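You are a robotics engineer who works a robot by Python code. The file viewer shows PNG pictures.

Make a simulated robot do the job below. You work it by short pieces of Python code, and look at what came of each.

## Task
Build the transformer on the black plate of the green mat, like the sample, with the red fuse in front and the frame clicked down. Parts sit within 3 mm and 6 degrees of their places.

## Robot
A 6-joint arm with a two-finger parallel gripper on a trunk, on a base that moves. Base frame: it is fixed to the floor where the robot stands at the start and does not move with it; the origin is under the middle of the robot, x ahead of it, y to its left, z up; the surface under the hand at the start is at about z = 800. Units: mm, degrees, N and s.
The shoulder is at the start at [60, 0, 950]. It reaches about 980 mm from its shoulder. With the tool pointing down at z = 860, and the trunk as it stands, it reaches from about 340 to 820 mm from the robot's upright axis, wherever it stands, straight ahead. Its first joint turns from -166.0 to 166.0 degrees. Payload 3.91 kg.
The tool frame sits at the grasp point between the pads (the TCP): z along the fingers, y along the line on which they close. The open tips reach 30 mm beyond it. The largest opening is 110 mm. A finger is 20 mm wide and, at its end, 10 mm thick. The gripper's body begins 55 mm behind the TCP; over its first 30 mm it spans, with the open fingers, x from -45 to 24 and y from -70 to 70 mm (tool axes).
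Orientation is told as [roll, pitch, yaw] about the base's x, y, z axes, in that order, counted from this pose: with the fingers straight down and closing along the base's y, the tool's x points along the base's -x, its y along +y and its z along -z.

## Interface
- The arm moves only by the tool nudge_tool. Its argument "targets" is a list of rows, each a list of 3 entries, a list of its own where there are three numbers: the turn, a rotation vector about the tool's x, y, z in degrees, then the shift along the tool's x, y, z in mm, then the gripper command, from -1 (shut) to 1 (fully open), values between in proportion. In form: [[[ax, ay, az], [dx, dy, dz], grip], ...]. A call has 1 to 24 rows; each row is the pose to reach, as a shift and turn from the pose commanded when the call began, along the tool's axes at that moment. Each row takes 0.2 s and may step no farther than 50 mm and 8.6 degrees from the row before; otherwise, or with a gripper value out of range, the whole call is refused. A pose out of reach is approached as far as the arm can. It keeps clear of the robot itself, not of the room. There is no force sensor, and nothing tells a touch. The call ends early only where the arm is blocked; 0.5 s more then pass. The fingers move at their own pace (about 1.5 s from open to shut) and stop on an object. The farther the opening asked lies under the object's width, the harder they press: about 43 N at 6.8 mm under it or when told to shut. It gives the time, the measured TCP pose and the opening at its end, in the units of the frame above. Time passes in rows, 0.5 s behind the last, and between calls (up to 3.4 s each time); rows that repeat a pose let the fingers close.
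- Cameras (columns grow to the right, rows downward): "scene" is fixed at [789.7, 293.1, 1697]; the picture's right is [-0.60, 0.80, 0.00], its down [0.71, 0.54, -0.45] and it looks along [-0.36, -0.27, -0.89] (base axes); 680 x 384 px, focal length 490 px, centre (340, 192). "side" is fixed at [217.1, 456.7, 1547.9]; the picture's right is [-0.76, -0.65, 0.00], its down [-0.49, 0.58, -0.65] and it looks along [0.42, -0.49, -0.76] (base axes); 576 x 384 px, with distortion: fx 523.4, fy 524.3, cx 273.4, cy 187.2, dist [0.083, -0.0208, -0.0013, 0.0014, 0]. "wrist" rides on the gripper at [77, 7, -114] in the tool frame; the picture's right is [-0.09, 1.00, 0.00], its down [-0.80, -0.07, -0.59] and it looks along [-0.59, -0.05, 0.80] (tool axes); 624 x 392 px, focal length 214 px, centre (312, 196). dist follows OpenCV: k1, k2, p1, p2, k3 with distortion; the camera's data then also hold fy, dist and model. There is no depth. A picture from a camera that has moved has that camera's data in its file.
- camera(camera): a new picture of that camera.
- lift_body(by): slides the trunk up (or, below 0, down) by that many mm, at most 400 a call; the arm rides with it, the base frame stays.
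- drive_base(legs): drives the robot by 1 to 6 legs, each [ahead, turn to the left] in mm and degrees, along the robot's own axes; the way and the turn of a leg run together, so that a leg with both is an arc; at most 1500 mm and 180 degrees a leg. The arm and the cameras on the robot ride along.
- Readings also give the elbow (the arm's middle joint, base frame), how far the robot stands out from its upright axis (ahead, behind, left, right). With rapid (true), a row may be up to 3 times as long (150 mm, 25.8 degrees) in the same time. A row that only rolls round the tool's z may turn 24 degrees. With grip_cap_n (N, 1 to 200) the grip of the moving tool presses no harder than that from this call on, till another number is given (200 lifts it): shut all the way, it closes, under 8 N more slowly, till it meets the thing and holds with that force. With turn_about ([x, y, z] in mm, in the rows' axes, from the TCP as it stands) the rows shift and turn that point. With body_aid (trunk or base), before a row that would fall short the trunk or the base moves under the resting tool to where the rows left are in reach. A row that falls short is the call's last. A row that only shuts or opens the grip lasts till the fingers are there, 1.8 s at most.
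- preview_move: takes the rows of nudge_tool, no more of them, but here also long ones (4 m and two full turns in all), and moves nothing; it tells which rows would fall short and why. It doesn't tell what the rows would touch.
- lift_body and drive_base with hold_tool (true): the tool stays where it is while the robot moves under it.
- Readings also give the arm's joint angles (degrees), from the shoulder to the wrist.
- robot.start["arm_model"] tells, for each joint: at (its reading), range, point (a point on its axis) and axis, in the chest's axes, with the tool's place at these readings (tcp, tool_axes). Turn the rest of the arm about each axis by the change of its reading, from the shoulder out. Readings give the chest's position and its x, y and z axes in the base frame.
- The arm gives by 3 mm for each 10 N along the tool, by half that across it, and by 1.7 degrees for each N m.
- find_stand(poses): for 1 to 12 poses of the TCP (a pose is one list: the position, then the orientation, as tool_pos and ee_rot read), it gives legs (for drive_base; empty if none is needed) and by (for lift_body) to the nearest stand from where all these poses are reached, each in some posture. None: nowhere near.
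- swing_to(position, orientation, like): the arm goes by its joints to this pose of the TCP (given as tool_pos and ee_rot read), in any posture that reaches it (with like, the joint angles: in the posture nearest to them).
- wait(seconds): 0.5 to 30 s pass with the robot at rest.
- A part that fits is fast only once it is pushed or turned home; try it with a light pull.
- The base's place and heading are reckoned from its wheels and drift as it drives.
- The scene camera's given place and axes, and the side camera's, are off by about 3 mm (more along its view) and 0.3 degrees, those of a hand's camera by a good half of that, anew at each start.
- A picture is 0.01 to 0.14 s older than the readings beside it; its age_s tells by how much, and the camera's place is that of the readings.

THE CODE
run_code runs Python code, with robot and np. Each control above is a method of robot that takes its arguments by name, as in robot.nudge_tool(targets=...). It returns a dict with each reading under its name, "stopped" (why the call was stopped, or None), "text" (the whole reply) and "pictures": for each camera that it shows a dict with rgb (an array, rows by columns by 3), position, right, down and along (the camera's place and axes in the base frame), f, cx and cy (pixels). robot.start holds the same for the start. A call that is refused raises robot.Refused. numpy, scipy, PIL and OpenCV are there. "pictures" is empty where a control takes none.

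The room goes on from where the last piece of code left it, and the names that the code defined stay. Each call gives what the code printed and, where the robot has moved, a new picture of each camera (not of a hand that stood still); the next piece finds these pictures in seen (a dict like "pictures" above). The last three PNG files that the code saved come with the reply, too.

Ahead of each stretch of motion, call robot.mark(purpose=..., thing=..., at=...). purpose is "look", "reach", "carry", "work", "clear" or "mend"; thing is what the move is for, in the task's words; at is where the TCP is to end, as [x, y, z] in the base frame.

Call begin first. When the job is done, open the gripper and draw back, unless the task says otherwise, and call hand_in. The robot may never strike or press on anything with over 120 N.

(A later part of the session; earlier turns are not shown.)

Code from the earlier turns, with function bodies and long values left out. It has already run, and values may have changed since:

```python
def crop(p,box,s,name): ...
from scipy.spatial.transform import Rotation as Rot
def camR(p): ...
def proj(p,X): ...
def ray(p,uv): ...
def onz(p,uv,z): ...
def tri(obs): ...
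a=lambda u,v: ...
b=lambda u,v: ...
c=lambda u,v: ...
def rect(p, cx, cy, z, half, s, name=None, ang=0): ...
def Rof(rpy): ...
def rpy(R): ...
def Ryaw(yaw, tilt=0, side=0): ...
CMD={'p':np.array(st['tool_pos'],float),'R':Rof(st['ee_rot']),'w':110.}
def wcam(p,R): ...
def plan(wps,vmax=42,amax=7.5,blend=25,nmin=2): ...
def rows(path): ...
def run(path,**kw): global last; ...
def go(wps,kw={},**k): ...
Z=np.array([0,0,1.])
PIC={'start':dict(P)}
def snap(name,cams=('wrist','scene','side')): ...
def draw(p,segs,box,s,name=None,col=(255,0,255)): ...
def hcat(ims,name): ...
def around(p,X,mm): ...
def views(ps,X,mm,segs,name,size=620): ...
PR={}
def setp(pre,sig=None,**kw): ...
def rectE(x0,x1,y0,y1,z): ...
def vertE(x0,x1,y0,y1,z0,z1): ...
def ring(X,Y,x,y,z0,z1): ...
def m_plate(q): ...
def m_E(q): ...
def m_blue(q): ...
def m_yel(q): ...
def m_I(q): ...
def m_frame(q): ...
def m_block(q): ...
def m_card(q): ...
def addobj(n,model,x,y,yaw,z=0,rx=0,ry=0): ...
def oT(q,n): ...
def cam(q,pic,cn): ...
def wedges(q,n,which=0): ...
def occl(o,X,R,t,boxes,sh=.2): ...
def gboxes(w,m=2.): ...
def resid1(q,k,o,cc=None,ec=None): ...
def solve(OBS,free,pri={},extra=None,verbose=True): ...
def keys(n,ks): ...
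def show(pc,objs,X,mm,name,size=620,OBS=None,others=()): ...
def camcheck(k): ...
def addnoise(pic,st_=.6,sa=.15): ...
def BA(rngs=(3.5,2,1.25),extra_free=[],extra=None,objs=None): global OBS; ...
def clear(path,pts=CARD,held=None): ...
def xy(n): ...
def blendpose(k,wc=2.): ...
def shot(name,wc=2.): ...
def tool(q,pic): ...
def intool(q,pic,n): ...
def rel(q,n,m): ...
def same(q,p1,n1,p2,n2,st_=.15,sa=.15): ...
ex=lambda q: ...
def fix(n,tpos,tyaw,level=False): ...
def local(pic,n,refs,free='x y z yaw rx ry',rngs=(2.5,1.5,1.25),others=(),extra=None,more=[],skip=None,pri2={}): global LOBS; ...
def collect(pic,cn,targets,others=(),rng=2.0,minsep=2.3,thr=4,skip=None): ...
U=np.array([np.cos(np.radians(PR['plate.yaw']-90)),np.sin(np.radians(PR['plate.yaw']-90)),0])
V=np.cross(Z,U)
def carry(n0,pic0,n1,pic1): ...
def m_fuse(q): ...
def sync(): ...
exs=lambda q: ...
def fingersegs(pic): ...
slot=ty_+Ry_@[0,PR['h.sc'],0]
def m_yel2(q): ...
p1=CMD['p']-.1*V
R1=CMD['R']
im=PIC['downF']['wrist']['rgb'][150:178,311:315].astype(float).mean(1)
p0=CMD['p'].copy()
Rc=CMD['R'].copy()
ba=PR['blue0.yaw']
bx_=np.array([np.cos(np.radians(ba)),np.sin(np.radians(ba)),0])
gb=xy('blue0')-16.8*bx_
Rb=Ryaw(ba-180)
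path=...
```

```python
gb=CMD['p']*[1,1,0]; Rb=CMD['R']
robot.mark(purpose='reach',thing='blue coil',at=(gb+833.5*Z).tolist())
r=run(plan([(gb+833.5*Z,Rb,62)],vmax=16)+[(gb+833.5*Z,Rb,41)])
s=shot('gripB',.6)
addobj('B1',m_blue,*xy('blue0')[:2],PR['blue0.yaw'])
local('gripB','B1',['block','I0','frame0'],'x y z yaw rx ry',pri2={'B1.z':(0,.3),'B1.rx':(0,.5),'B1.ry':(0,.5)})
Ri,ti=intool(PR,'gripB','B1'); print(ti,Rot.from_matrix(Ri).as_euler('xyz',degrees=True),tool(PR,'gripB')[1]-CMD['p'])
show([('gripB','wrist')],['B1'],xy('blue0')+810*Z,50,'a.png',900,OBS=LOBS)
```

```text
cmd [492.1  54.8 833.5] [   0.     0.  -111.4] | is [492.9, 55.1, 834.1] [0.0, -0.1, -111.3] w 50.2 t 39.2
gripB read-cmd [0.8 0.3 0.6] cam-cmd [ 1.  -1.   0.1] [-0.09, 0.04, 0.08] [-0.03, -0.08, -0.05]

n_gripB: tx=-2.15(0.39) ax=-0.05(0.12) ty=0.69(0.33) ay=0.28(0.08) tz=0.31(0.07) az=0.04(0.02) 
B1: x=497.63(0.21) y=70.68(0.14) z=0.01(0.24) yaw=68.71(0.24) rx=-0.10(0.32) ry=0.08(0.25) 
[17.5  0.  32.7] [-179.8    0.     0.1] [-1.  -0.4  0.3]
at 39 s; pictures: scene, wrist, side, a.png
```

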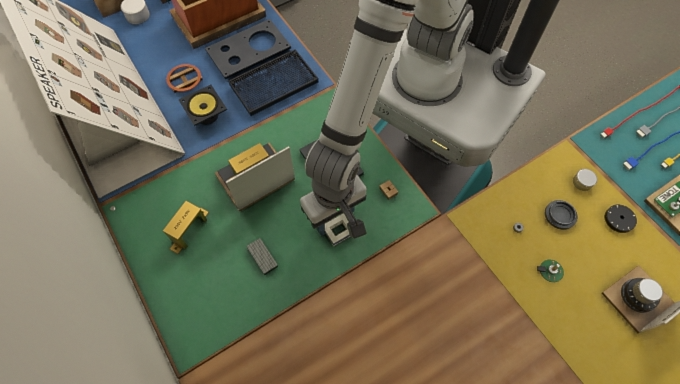

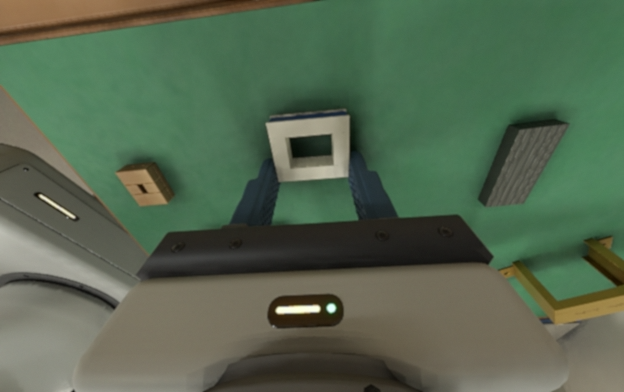

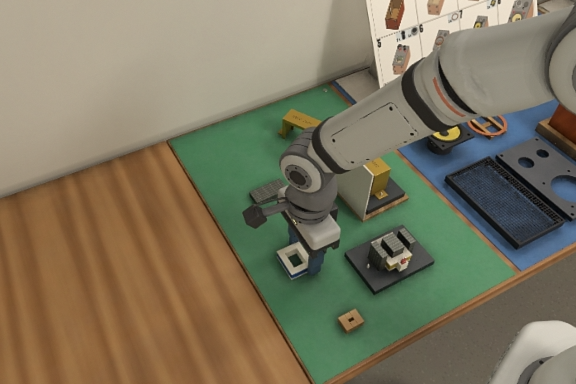

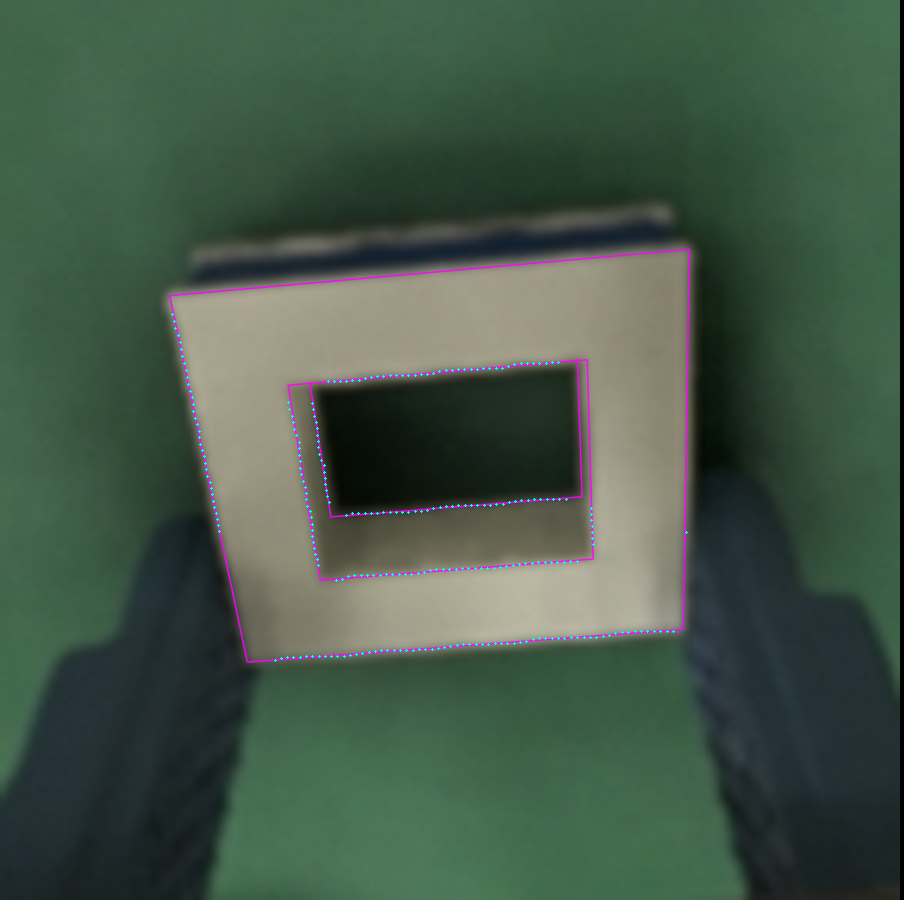

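```python
tb=xy('E')-17.5*V; Rt_=Ryaw(PR['E.yaw'])
path=plan([(gb+[-8,-3,900],Rb,None),(tb+[8,22,912],Rt_,None),(tb+891*Z,Rt_,None)],blend=35,vmax=34)+[(tb+890*Z,Rt_,41)]
for (p,R,w_),c_ in zip(path,clear([(p,R,52) for p,R,_ in path])): print(p,rpy(R),round(w_),c_)
assert clear([(p,R,52) for p,R,_ in path]).min()>12
robot.mark(purpose='carry',thing='blue coil',at=(tb+868.5*Z).tolist())
r=run(path)
s=shot('hovB',.6)
carry('B1','gripB','B2','hovB')
local('hovB','B2',['E','plate','block'],others=['Y','F'],extra=lambda q:same(q,'gripB','B1','hovB','B2',.4,.6))
Ri,ti=intool(PR,'hovB','B2'); print(ti,Rot.from_matrix(Ri).as_euler('xyz',degrees=True))
print(rel(PR,'B2','E'),tool(PR,'hovB')[1]-CMD['p'])
show([('hovB','wrist')],['B2','E','plate','F'],xy('E')+850*Z,60,'a.png',1000,OBS=LOBS,others=['Y'])
```

```text
[490.3  54.2 848.6] [   0.     0.  -111.4] 41 71.0
[485.7  51.9 878.6] [   0.     0.  -111.4] 41 77.0
[467.1  37.5 900.8] [   0.     0.  -111.2] 41 65.0
[441.5  16.3 905.2] [   0.    0. -111.] 41 45.0
[415.9  -5.1 908.4] [   0.     0.  -110.8] 41 37.0
[391.2 -27.7 908.4] [   0.     0.  -110.6] 41 35.0
[380.9 -44.1 898.5] [   0.     0.  -110.6] 41 31.0
[378.1 -51.9 891. ] [   0.     0.  -110.6] 41 25.0
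[378.1 -51.9 890. ] [   0.     0.  -110.6] 41 24.0
cmd [378.1 -51.9 890. ] [   0.     0.  -110.6] | is [377.8, -52.4, 888.3] [0.1, -0.3, -110.4] w 50.2 t 41.3
hovB read-cmd [-0.3 -0.5 -1.7] cam-cmd [-1.1 -1.2  0.2] [-0.32, 0.01, 0.16] [-0.2, 0.06, 0.17]

n_hovB: tx=0.04(0.44) ax=0.01(0.17) ty=0.20(0.47) ay=-0.00(0.13) tz=-0.43(0.39) az=-0.04(0.15) 
B2: x=383.72(0.21) y=-36.11(0.20) z=55.89(0.49) yaw=69.66(0.37) rx=0.08(0.53) ry=0.20(0.45) 
[17.5  0.  32.7] [-179.9   -0.    -0.1]
(array([ 0.7, -0.2, 47.8]), array([   0.1,    0.2, -179.8])) [-0.5 -0.5 -0.3]
at 41 s; pictures: scene, wrist, side, a.png
```

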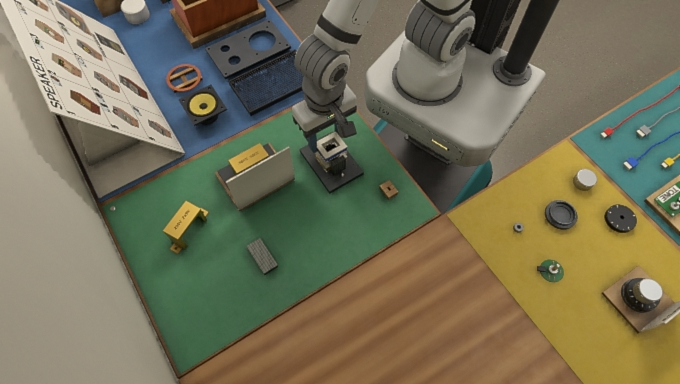

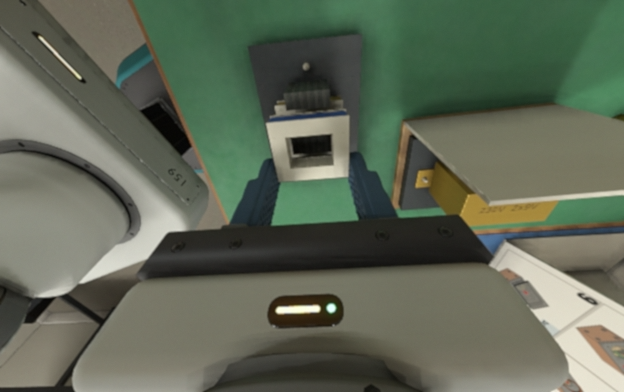

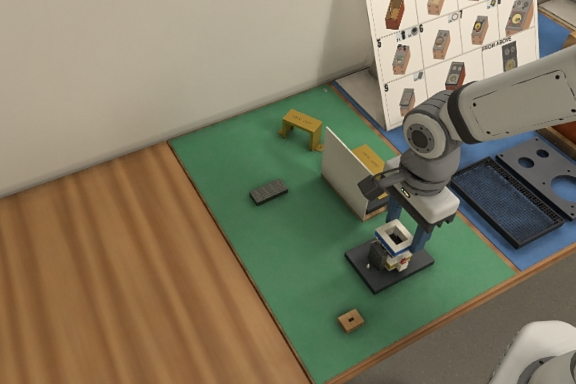

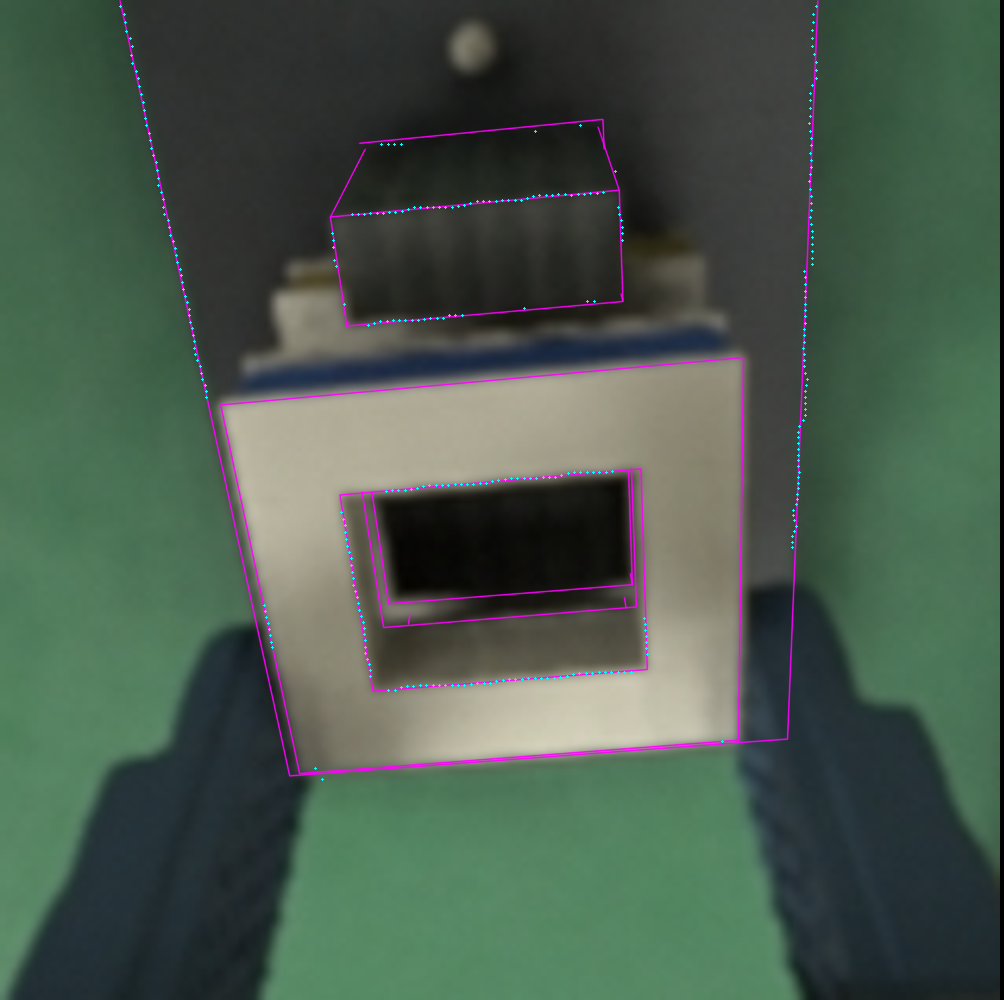

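```python
p1=CMD['p']+.4*V+.15*U; R1=Ryaw(PR['E.yaw']-.1)
robot.mark(purpose='carry',thing='blue coil',at=(p1-21.5*Z).tolist())
r=run([(p1-1.5*Z,R1,41),(p1-3.5*Z,R1,41),(p1-5.5*Z,R1,41),(p1-7*Z,R1,41),(p1-8*Z,R1,41)])
s=shot('inB',.6)
carry('B2','hovB','B3','inB')
local('inB','B3',['E','plate','block'],others=['Y','F'],extra=lambda q:same(q,'gripB','B1','inB','B3',.6,1.))
Ri,ti=intool(PR,'inB','B3'); print(ti,Rot.from_matrix(Ri).as_euler('xyz',degrees=True))
print(rel(PR,'B3','E'),tool(PR,'inB')[1]-CMD['p'])
show([('inB','wrist')],['B3','E','plate','F'],xy('E')+850*Z,60,'a.png',1000,OBS=LOBS,others=['Y'])
```

```text
cmd [378.4 -51.6 882. ] [   0.     0.  -110.7] | is [379.6, -50.9, 882.2] [0.1, -0.2, -110.4] w 50.2 t 42.6
inB read-cmd [1.2 0.7 0.2] cam-cmd [-1.  -1.5  0.5] [-0.22, -0.02, 0.26] [-0.16, 0.13, 0.23]

n_inB: tx=-0.31(0.39) ax=0.16(0.11) ty=1.46(0.35) ay=-0.06(0.12) tz=-0.30(0.23) az=0.01(0.12) 
B3: x=383.98(0.23) y=-35.83(0.25) z=49.22(0.47) yaw=69.58(0.42) rx=-0.09(0.69) ry=-0.08(0.44) 
[17.6  0.1 32.7] [179.9   0.1  -0.1]
(array([ 0.4, -0.1, 41.1]), array([  -0.1,   -0.1, -179.9])) [-0.6 -0.7  1. ]
at 43 s; pictures: scene, wrist, side, a.png
```

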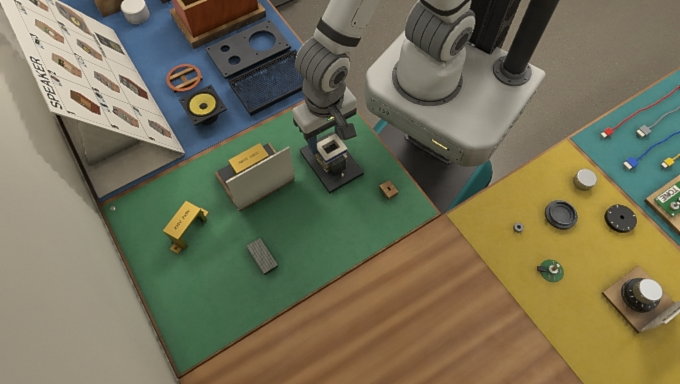

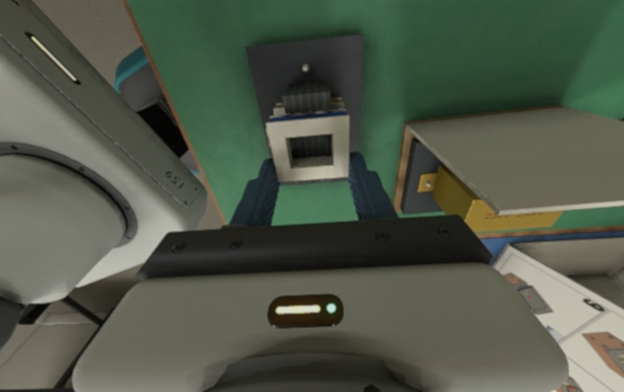

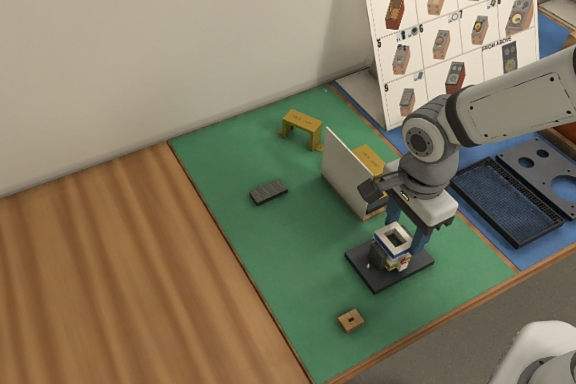

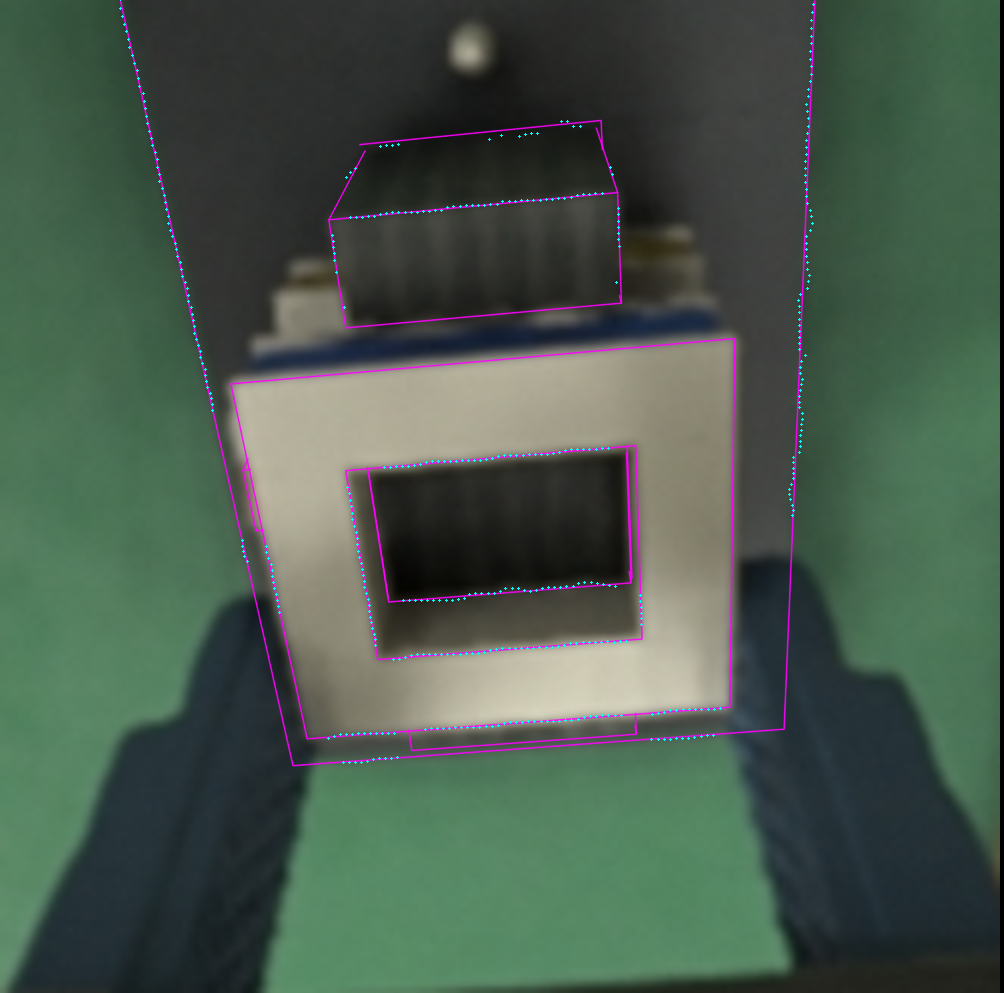

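```python
p1=CMD['p']+.25*V+.05*U; R1=CMD['R']
robot.mark(purpose='carry',thing='blue coil',at=(p1-14*Z).tolist())
r=run([(p1-d*Z,R1,41) for d in (3,7,10.5,13,14)])
s=shot('downB',.6)
carry('B3','inB','B4','downB')
local('downB','B4',['E','plate','block'],others=['Y','F'],extra=lambda q:same(q,'gripB','B1','downB','B4',.6,1.))
Ri,ti=intool(PR,'downB','B4'); print(ti,Rot.from_matrix(Ri).as_euler('xyz',degrees=True))
print(rel(PR,'B4','E'),tool(PR,'downB')[1]-CMD['p'])
show([('downB','wrist'),('downB','side')],['B4','E','plate','F'],xy('E')+850*Z,60,'a.png',900,others=['Y'])
```

```text
cmd [378.5 -51.4 868. ] [   0.     0.  -110.7] | is [379.8, -52.0, 869.2] [0.1, -0.2, -110.4] w 50.2 t 43.8
downB read-cmd [ 1.3 -0.6  1.2] cam-cmd [ 0.1 -2.1  2.6] [-0.22, -0.02, 0.26] [-0.17, -0.02, 0.25]

n_downB: tx=-0.83(0.34) ax=0.16(0.11) ty=0.51(0.31) ay=-0.04(0.12) tz=0.26(0.19) az=0.05(0.10) 
B4: x=384.31(0.29) y=-35.77(0.29) z=35.36(0.54) yaw=69.36(0.48) rx=0.03(0.75) ry=-0.06(0.97) 
[17.6  0.  32.7] [-179.9    0.     0.1]
(array([ 0.2,  0.2, 27.3]), array([  0. ,  -0.1, 179.9])) [-0.4 -0.9  1.2]
at 44 s; pictures: scene, wrist, side, a.png
```

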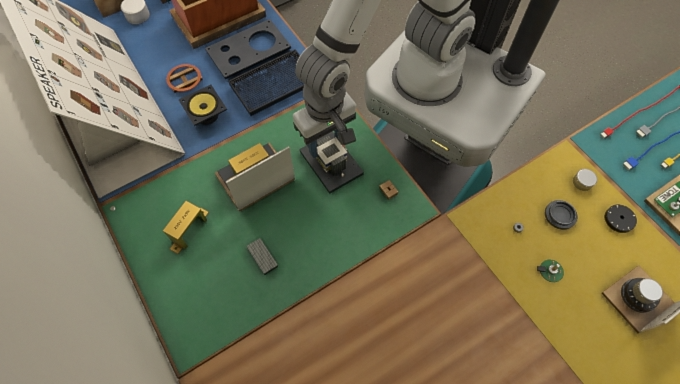

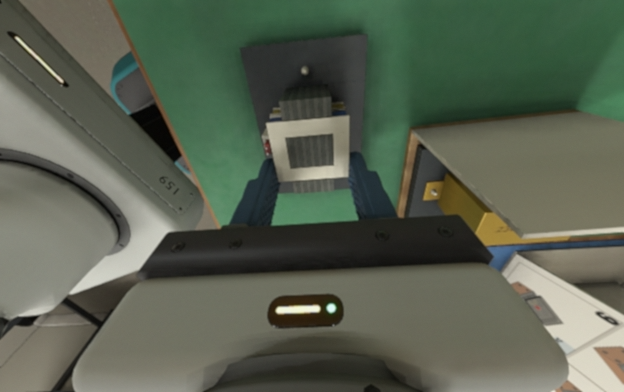

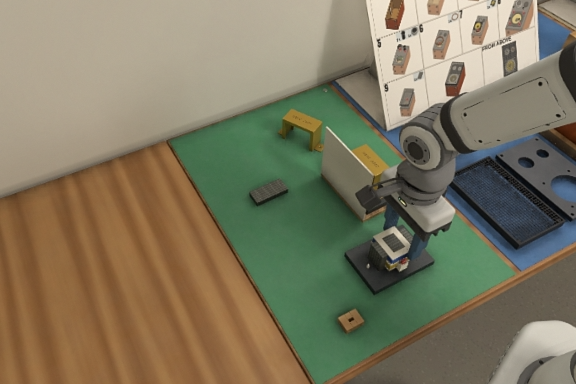

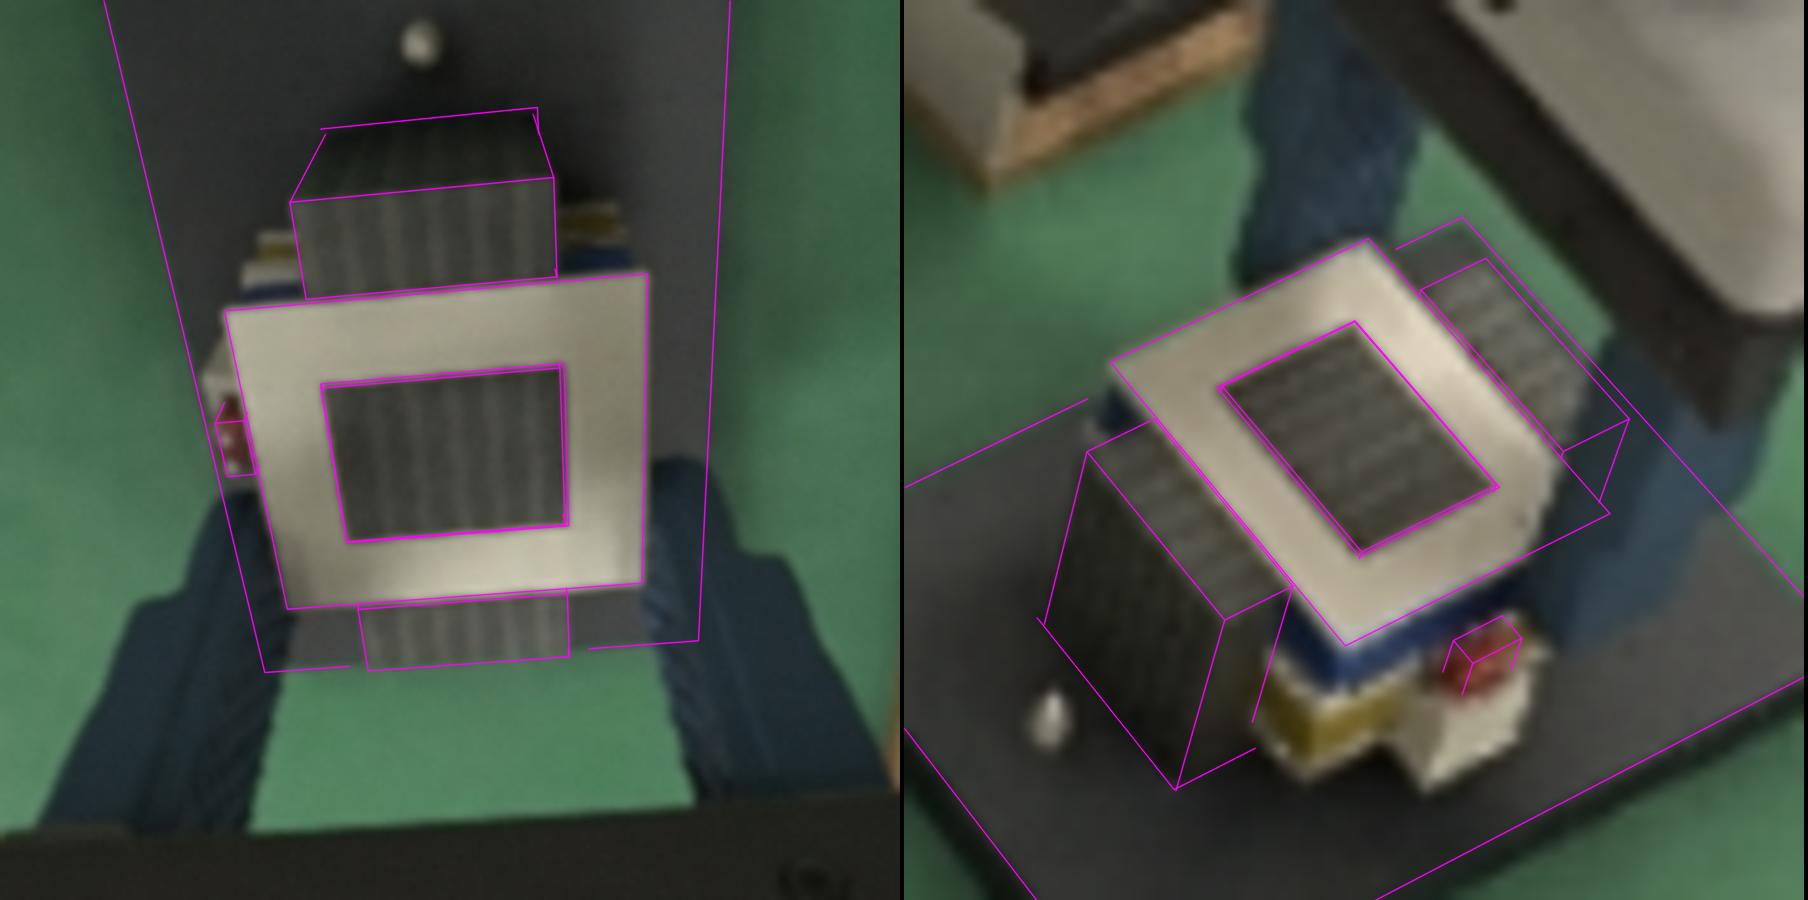

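```python
addobj('B',m_blue,PR['B4.x'],PR['B4.y'],PR['B4.yaw'],z=35.1)
p0=CMD['p'].copy(); Rc=CMD['R'].copy()
robot.mark(purpose='clear',thing='blue coil',at=p0.tolist())
r=run([(p0,Rc,60)])
gi=xy('I0'); Ri_=Ryaw(PR['I0.yaw']-180)
path=plan([(p0+[0,0,42],Rc,60),([455,18,915],Rc,54),(gi+[-15,5,895],Ri_,48),(gi+859*Z,Ri_,48)],blend=22)+[(gi+857*Z,Ri_,48)]
for (p,R,w_),c_ in zip(path,clear(path)): print(p,rpy(R),round(w_),c_)
assert clear(path).min()>12
robot.mark(purpose='reach',thing='I bar',at=(gi+833*Z).tolist())
r=run(path)
s=shot('preI',.6)
local('preI',None,['I0','block'],more=keys('i','L T'))
print(tool(PR,'preI')[1]-CMD['p'],intool(PR,'preI','I0')[1])
show([('preI','wrist')],['I0'],xy('I0')+810*Z,55,'a.png',900,OBS=LOBS)
show([('preI','side'),('preI','scene')],['Y','B','E','F'],xy('E')+835*Z,55,'c.png',800)
```

```text
cmd [378.5 -51.4 868. ] [   0.     0.  -110.7] | is [379.9, -52.0, 869.0] [0.1, -0.2, -110.4] w 59.6 t 44.6
[378.5 -51.4 886.2] [   0.     0.  -110.7] 60 21.0
[393.4 -37.8 910.9] [   0.     0.  -110.7] 59 26.0
[422.9 -11.1 912.9] [   0.     0.  -110.7] 57 32.0
[454.5  12.8 914.1] [   0.     0.  -110.6] 54 53.0
[493.7  11.5 910.2] [   0.     0.  -110.2] 53 58.0
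[532.8   4.9 905.3] [   0.     0.  -109.7] 51 61.0
[571.9  -1.7 900.4] [   0.     0.  -109.3] 50 65.0
[610.1  -8.4 892.2] [   0.     0.  -108.8] 48 67.0
[625.  -12.3 871.2] [   0.     0.  -108.8] 48 62.0
[630.1 -14.  859. ] [   0.     0.  -108.8] 48 57.0
[630.1 -14.  857. ] [   0.     0.  -108.8] 48 57.0
cmd [630.1 -14.  857. ] [   0.     0.  -108.8] | is [630.0, -15.1, 857.8] [0.0, -0.1, -108.6] w 48.4 t 47.3
preI read-cmd [-0.1 -1.1  0.8] cam-cmd [ 0.1 -1.5  0.1] [-0.09, 0.03, 0.16] [-0.01, -0.03, 0.31]

n_preI: tx=0.04(0.51) ax=0.02(0.16) ty=-0.16(0.55) ay=0.00(0.16) tz=-0.02(0.98) az=0.01(0.15) 
i: L=65.56(0.42) T=29.70(0.20) 
[ 0.1 -0.9  0.1] [ 0.8 -0.4 56. ]
at 47 s; pictures: scene, wrist, side, a.png, c.png
```

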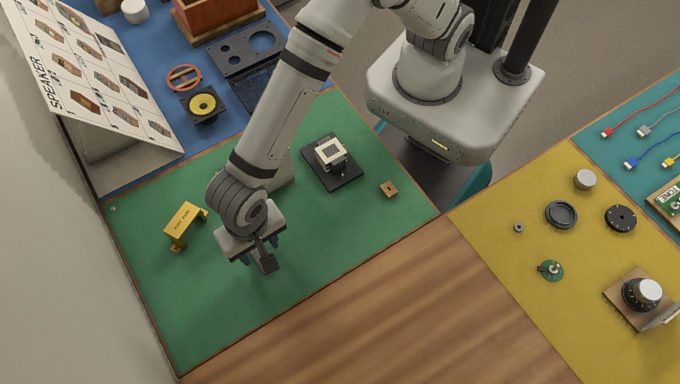

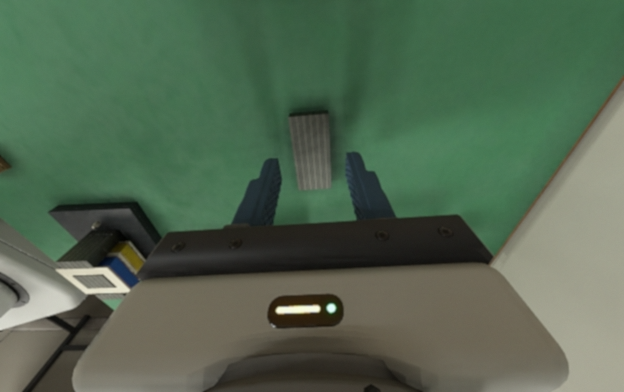

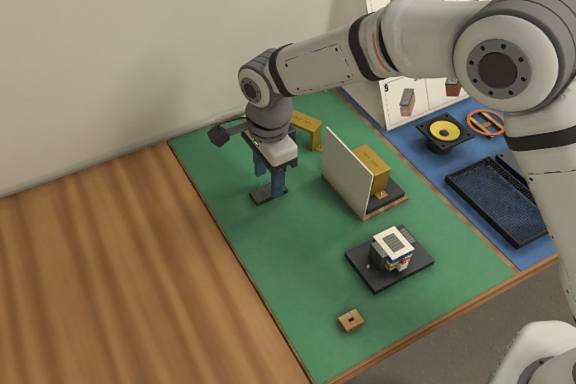

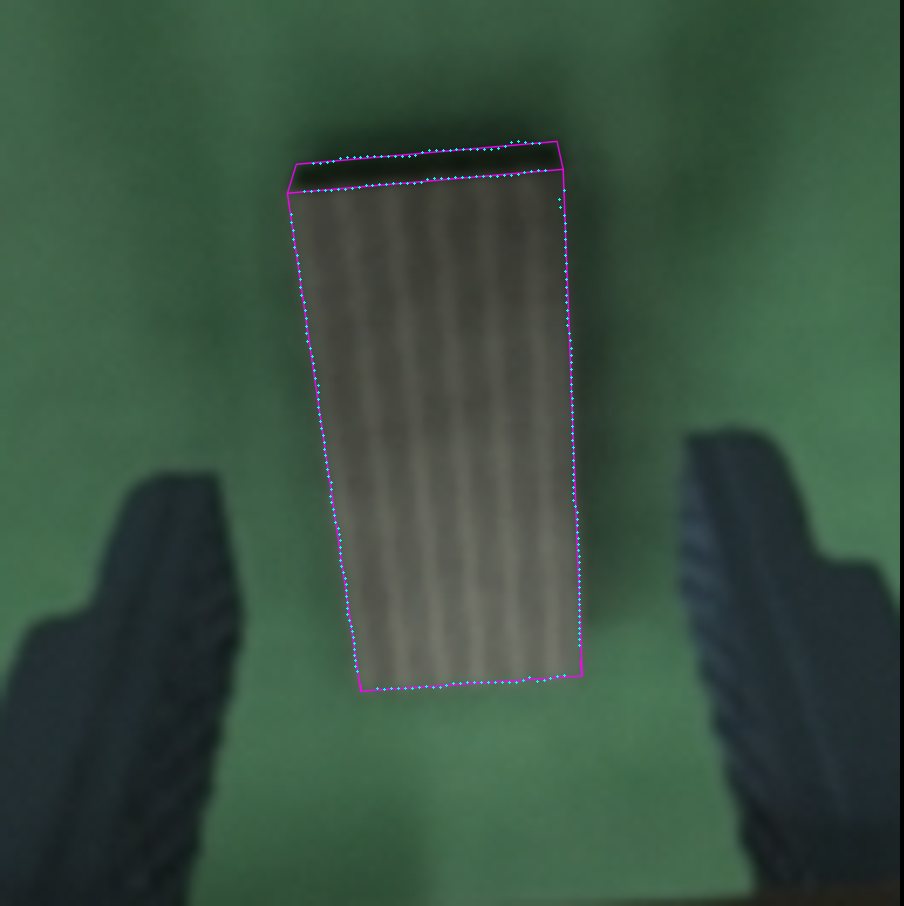

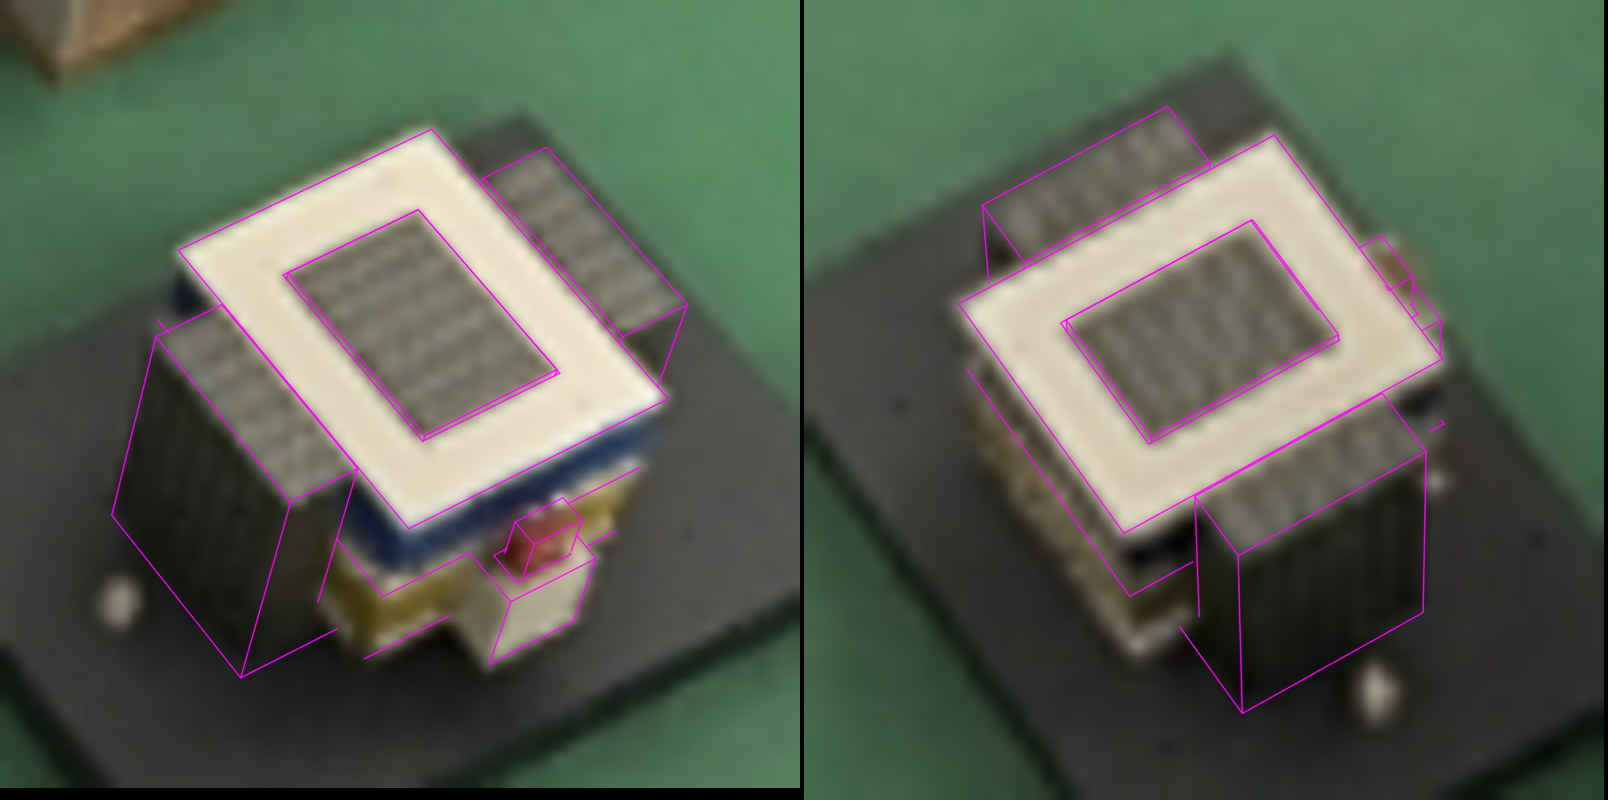

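```python
gi=xy('I0')+.4*V; 
robot.mark(purpose='reach',thing='I bar',at=(gi+832.5*Z).tolist())
r=run(plan([(gi+832.5*Z,Ri_,41)],vmax=14)+[(gi+832.5*Z,Ri_,20)])
s=shot('gripI',.6)
PR['i.L']=65.9; PR['i.T']=29.9; PR['i.H']=11
addobj('I1',m_I,*xy('I0')[:2],PR['I0.yaw'])
local('gripI','I1',['plate','E'],'x y z yaw rx ry',others=['B','Y'],pri2={'I1.z':(0,.2),'I1.rx':(0,.3),'I1.ry':(0,.3)})
Ri,ti=intool(PR,'gripI','I1'); print(ti,Rot.from_matrix(Ri).as_euler('xyz',degrees=True),tool(PR,'gripI')[1]-CMD['p'])
show([('gripI','wrist')],['I1'],xy('I0')+810*Z,55,'a.png',900,OBS=LOBS)
```

```text
cmd [630.3 -13.6 832.5] [   0.     0.  -108.8] | is [630.8, -14.0, 832.9] [-0.1, -0.2, -108.6] w 29.4 t 49.0
gripI read-cmd [ 0.5 -0.4  0.4] cam-cmd [-1.  -0.4  0.9] [-0.16, 0.16, 0.16] [-0.1, 0.18, 0.14]

n_gripI: tx=0.02(0.90) ax=-0.06(0.16) ty=0.18(0.64) ay=0.00(0.12) tz=0.39(0.66) az=-0.04(0.13) 
I1: x=630.06(0.80) y=-14.37(0.58) z=0.02(0.20) yaw=71.23(0.24) rx=0.00(0.29) ry=-0.05(0.27) 
[ 0.1  0.2 31.6] [179.9   0.2   0.2] [-0.3 -0.8  0.2]
at 49 s; pictures: scene, wrist, side, a.png
```

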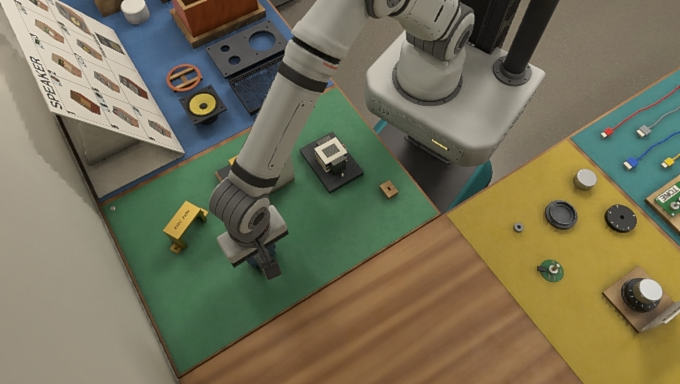

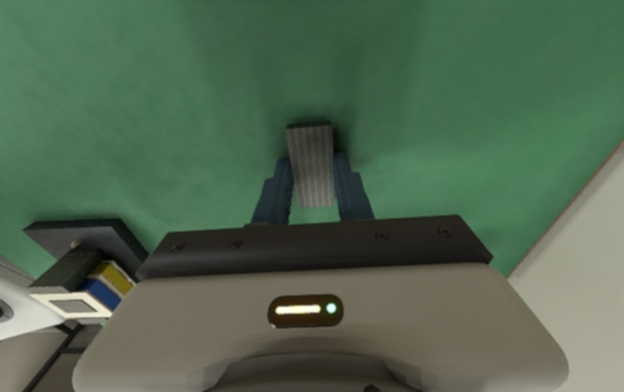

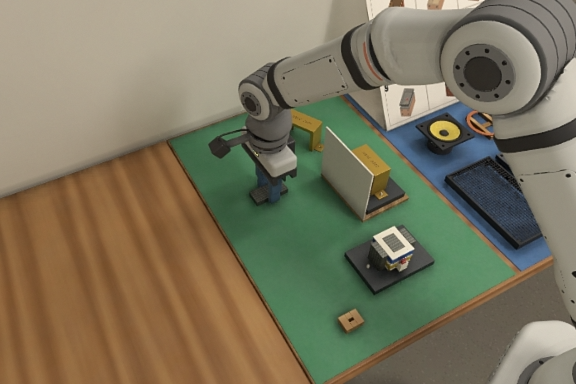

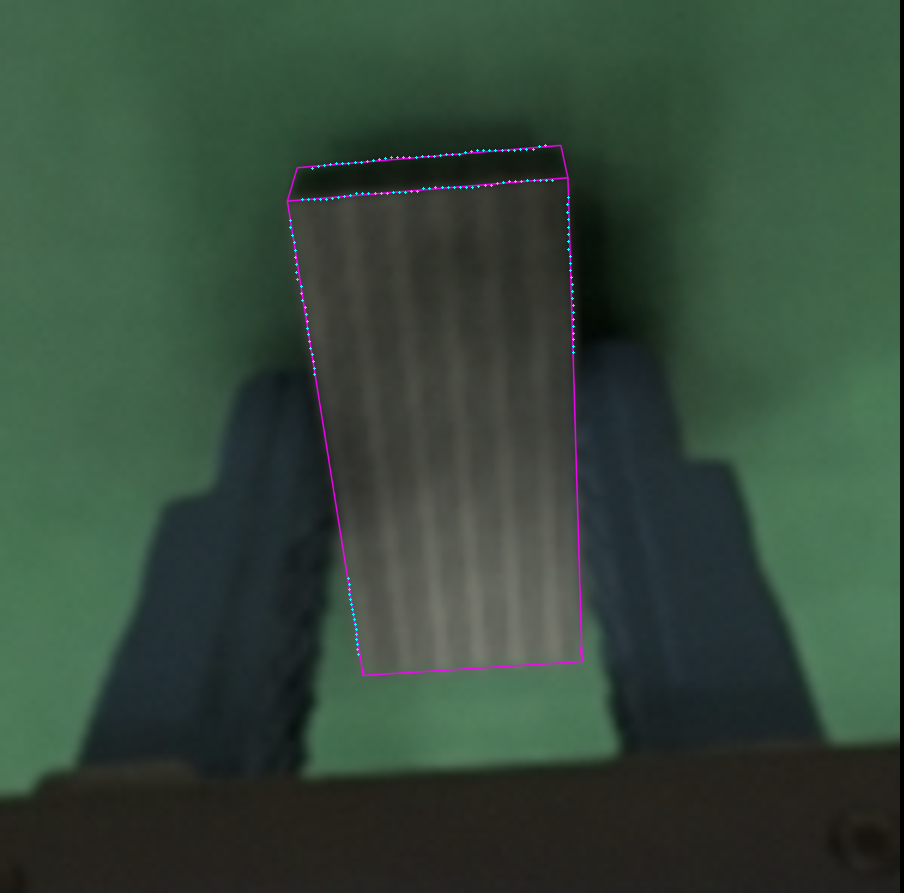

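```python
tI=xy('E')-.2*U+.3*V; Rt_=Ryaw(PR['E.yaw']-.3)
path=plan([(gi+[-6,3,885],Ri_,None),([465,25,912],Ryaw(-110),None),(tI+[3,4,908],Rt_,None),(tI+889.5*Z,Rt_,None)],blend=25,vmax=38)+[(tI+888.3*Z,Rt_,20)]
cl=clear([(p,R,30) for p,R,_ in path],held=(-33,33,-15,15,20,32))
for (p,R,w_),c_ in zip(path,cl): print(p,rpy(R),round(w_),c_)
assert cl.min()>12
robot.mark(purpose='carry',thing='I bar',at=(tI+884.5*Z).tolist())
r=run(path)
s=shot('hovI',.6)
carry('I1','gripI','I2','hovI')
local('hovI','I2',['E','B','plate','block'],others=['Y','F'],extra=lambda q:same(q,'gripI','I1','hovI','I2',.2,.3))
Ri,ti=intool(PR,'hovI','I2'); print(ti,Rot.from_matrix(Ri).as_euler('xyz',degrees=True))
print(rel(PR,'I2','E'),rel(PR,'I2','plate'),tool(PR,'hovI')[1]-CMD['p'])
show([('hovI','wrist')],['I2','B','E','plate','F'],xy('E')+850*Z,60,'a.png',1000,OBS=LOBS,others=['Y'])
```

```text
[628.5 -12.7 847.9] [   0.     0.  -108.8] 20 56.0
[620.8 -10.1 877.5] [   0.     0.  -108.8] 20 66.0
[591.1  -3.2 890.6] [   0.    0. -109.] 20 65.0
[558.2   4.2 896.2] [   0.     0.  -109.3] 20 64.0
[525.2  11.5 901.8] [   0.     0.  -109.5] 20 63.0
[492.3  18.9 907.4] [   0.     0.  -109.8] 20 62.0
[458.8  18.  911.1] [   0.     0.  -110.1] 20 53.0
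[430.   -0.2 910.2] [   0.     0.  -110.4] 20 41.0
[402.3 -20.2 908.6] [   0.     0.  -110.7] 20 38.0
[386.1 -32.6 900.4] [   0.     0.  -110.9] 20 33.0
[384.1 -35.1 889.5] [   0.     0.  -110.9] 20 24.0
[384.1 -35.1 888.3] [   0.     0.  -110.9] 20 23.0
cmd [384.1 -35.1 888.3] [   0.     0.  -110.9] | is [383.6, -36.1, 889.9] [0.0, 0.0, -110.9] w 29.3 t 51.7
hovI read-cmd [-0.5 -1.   1.6] cam-cmd [-0.6 -3.   0.3] [0.0, 0.0, -0.04] [-0.08, 0.14, -0.16]

n_hovI: tx=-0.75(0.53) ax=0.08(0.17) ty=-0.35(0.47) ay=-0.02(0.15) tz=-0.21(0.43) az=-0.12(0.15) 
I2: x=383.32(0.21) y=-35.74(0.17) z=56.02(0.45) yaw=68.96(0.23) rx=-0.04(0.32) ry=-0.27(0.25) 
[ 0.1  0.2 31.6] [179.8   0.2   0.2]
(array([ 0.5, -0.7, 47.9]), array([ -0. ,  -0.3, 179.5])) (array([-0.7,  0.8, 56. ]), array([-0. , -0.3, -0.6])) [-0.9 -0.7  0.4]
at 52 s; pictures: scene, wrist, side, a.png
```

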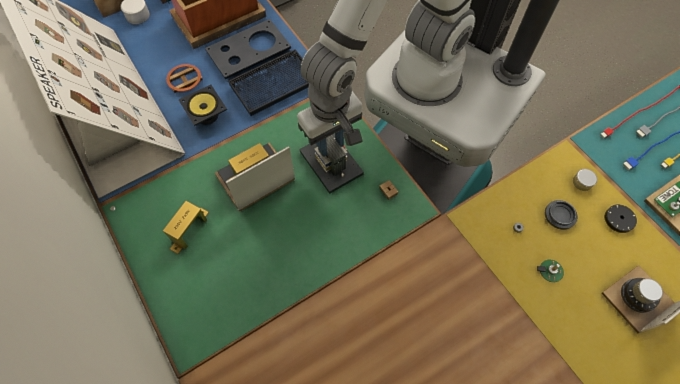

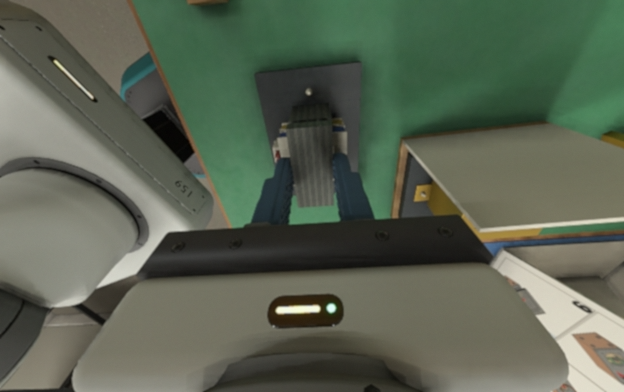

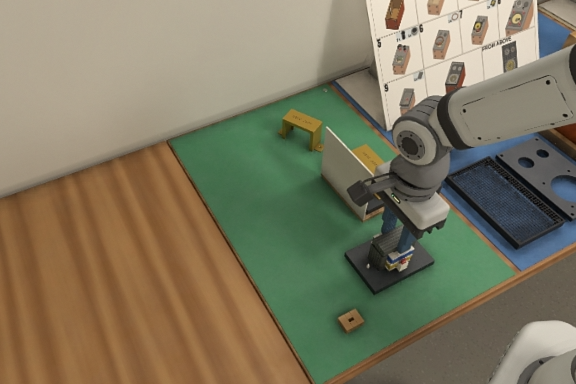

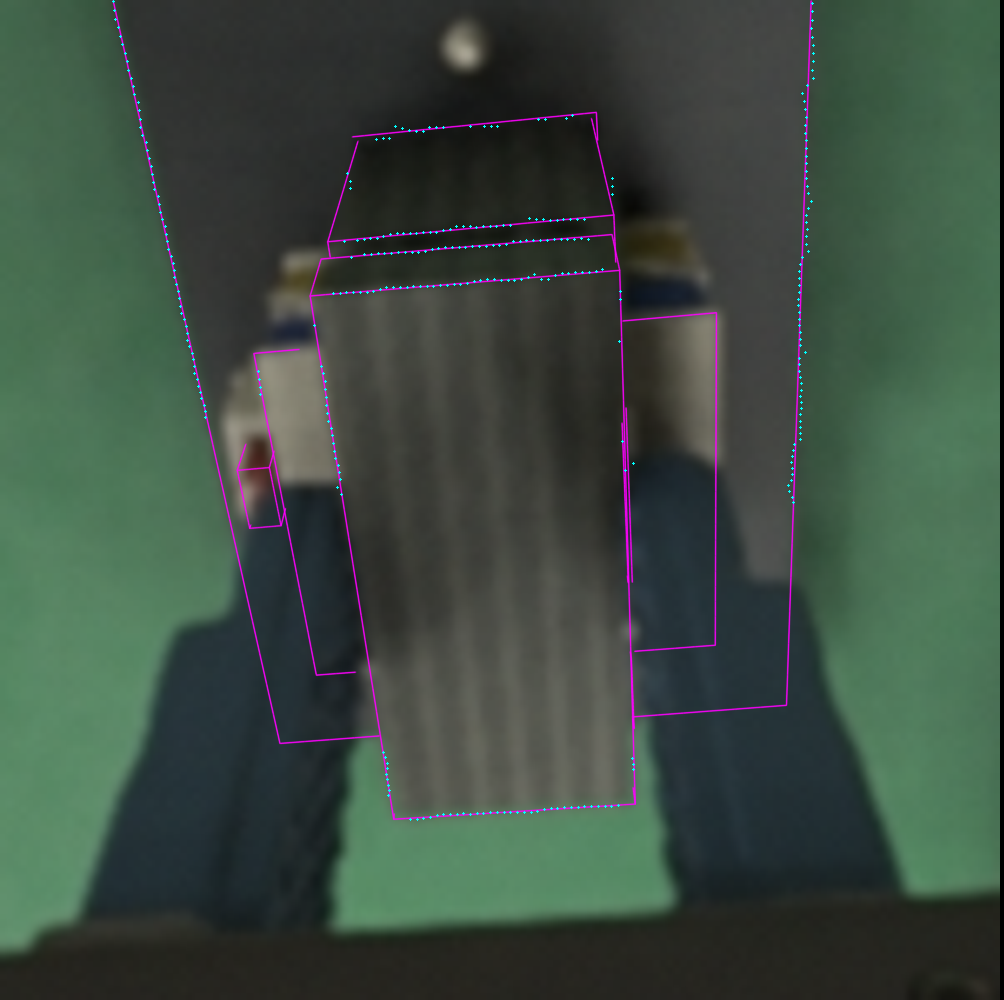

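```python
p1,R1=fix('I2',xy('E'),PR['E.yaw']); p1=CMD['p']+(p1-CMD['p'])*.9; print(p1,rpy(R1))
robot.mark(purpose='carry',thing='I bar',at=(p1-4*Z).tolist())
r=run([(p1-d*Z,R1,20) for d in (1,2.2,3.4,4.1)])
s=shot('downI',.6)
carry('I2','hovI','I3','downI')
local('downI','I3',['E','B','plate','block'],others=['Y','F'],extra=lambda q:same(q,'gripI','I1','downI','I3',.2,.3))
print(rel(PR,'I3','E'),rel(PR,'I3','plate'),tool(PR,'downI')[1]-CMD['p'])
show([('downI','wrist')],['I3','B','E','plate','F'],xy('E')+850*Z,60,'a.png',1000,others=['Y'])
```

```text
[384.9 -34.9 888.3] [   0.     0.  -110.4]
cmd [384.9 -34.9 884.2] [   0.     0.  -110.4] | is [385.2, -33.9, 884.5] [-0.1, -0.1, -110.5] w 29.3 t 52.7
downI read-cmd [0.3 1.  0.3] cam-cmd [-1.4 -1.1 -0.3] [-0.06, 0.13, -0.12] [-0.06, 0.1, -0.21]

n_downI: tx=-0.23(0.51) ax=-0.06(0.17) ty=0.76(0.59) ay=0.01(0.14) tz=-0.70(0.46) az=-0.03(0.15) 
I3: x=384.26(0.25) y=-35.15(0.44) z=52.47(0.44) yaw=69.32(0.25) rx=-0.03(0.32) ry=-0.14(0.31) 
(array([-0.3, -0. , 44.4]), array([ -0. ,  -0.1, 179.9])) (array([ 0.2,  0.2, 52.5]), array([-0. , -0.1, -0.3])) [-0.7 -0.2  0.9]
at 53 s; pictures: scene, wrist, side, a.png
```

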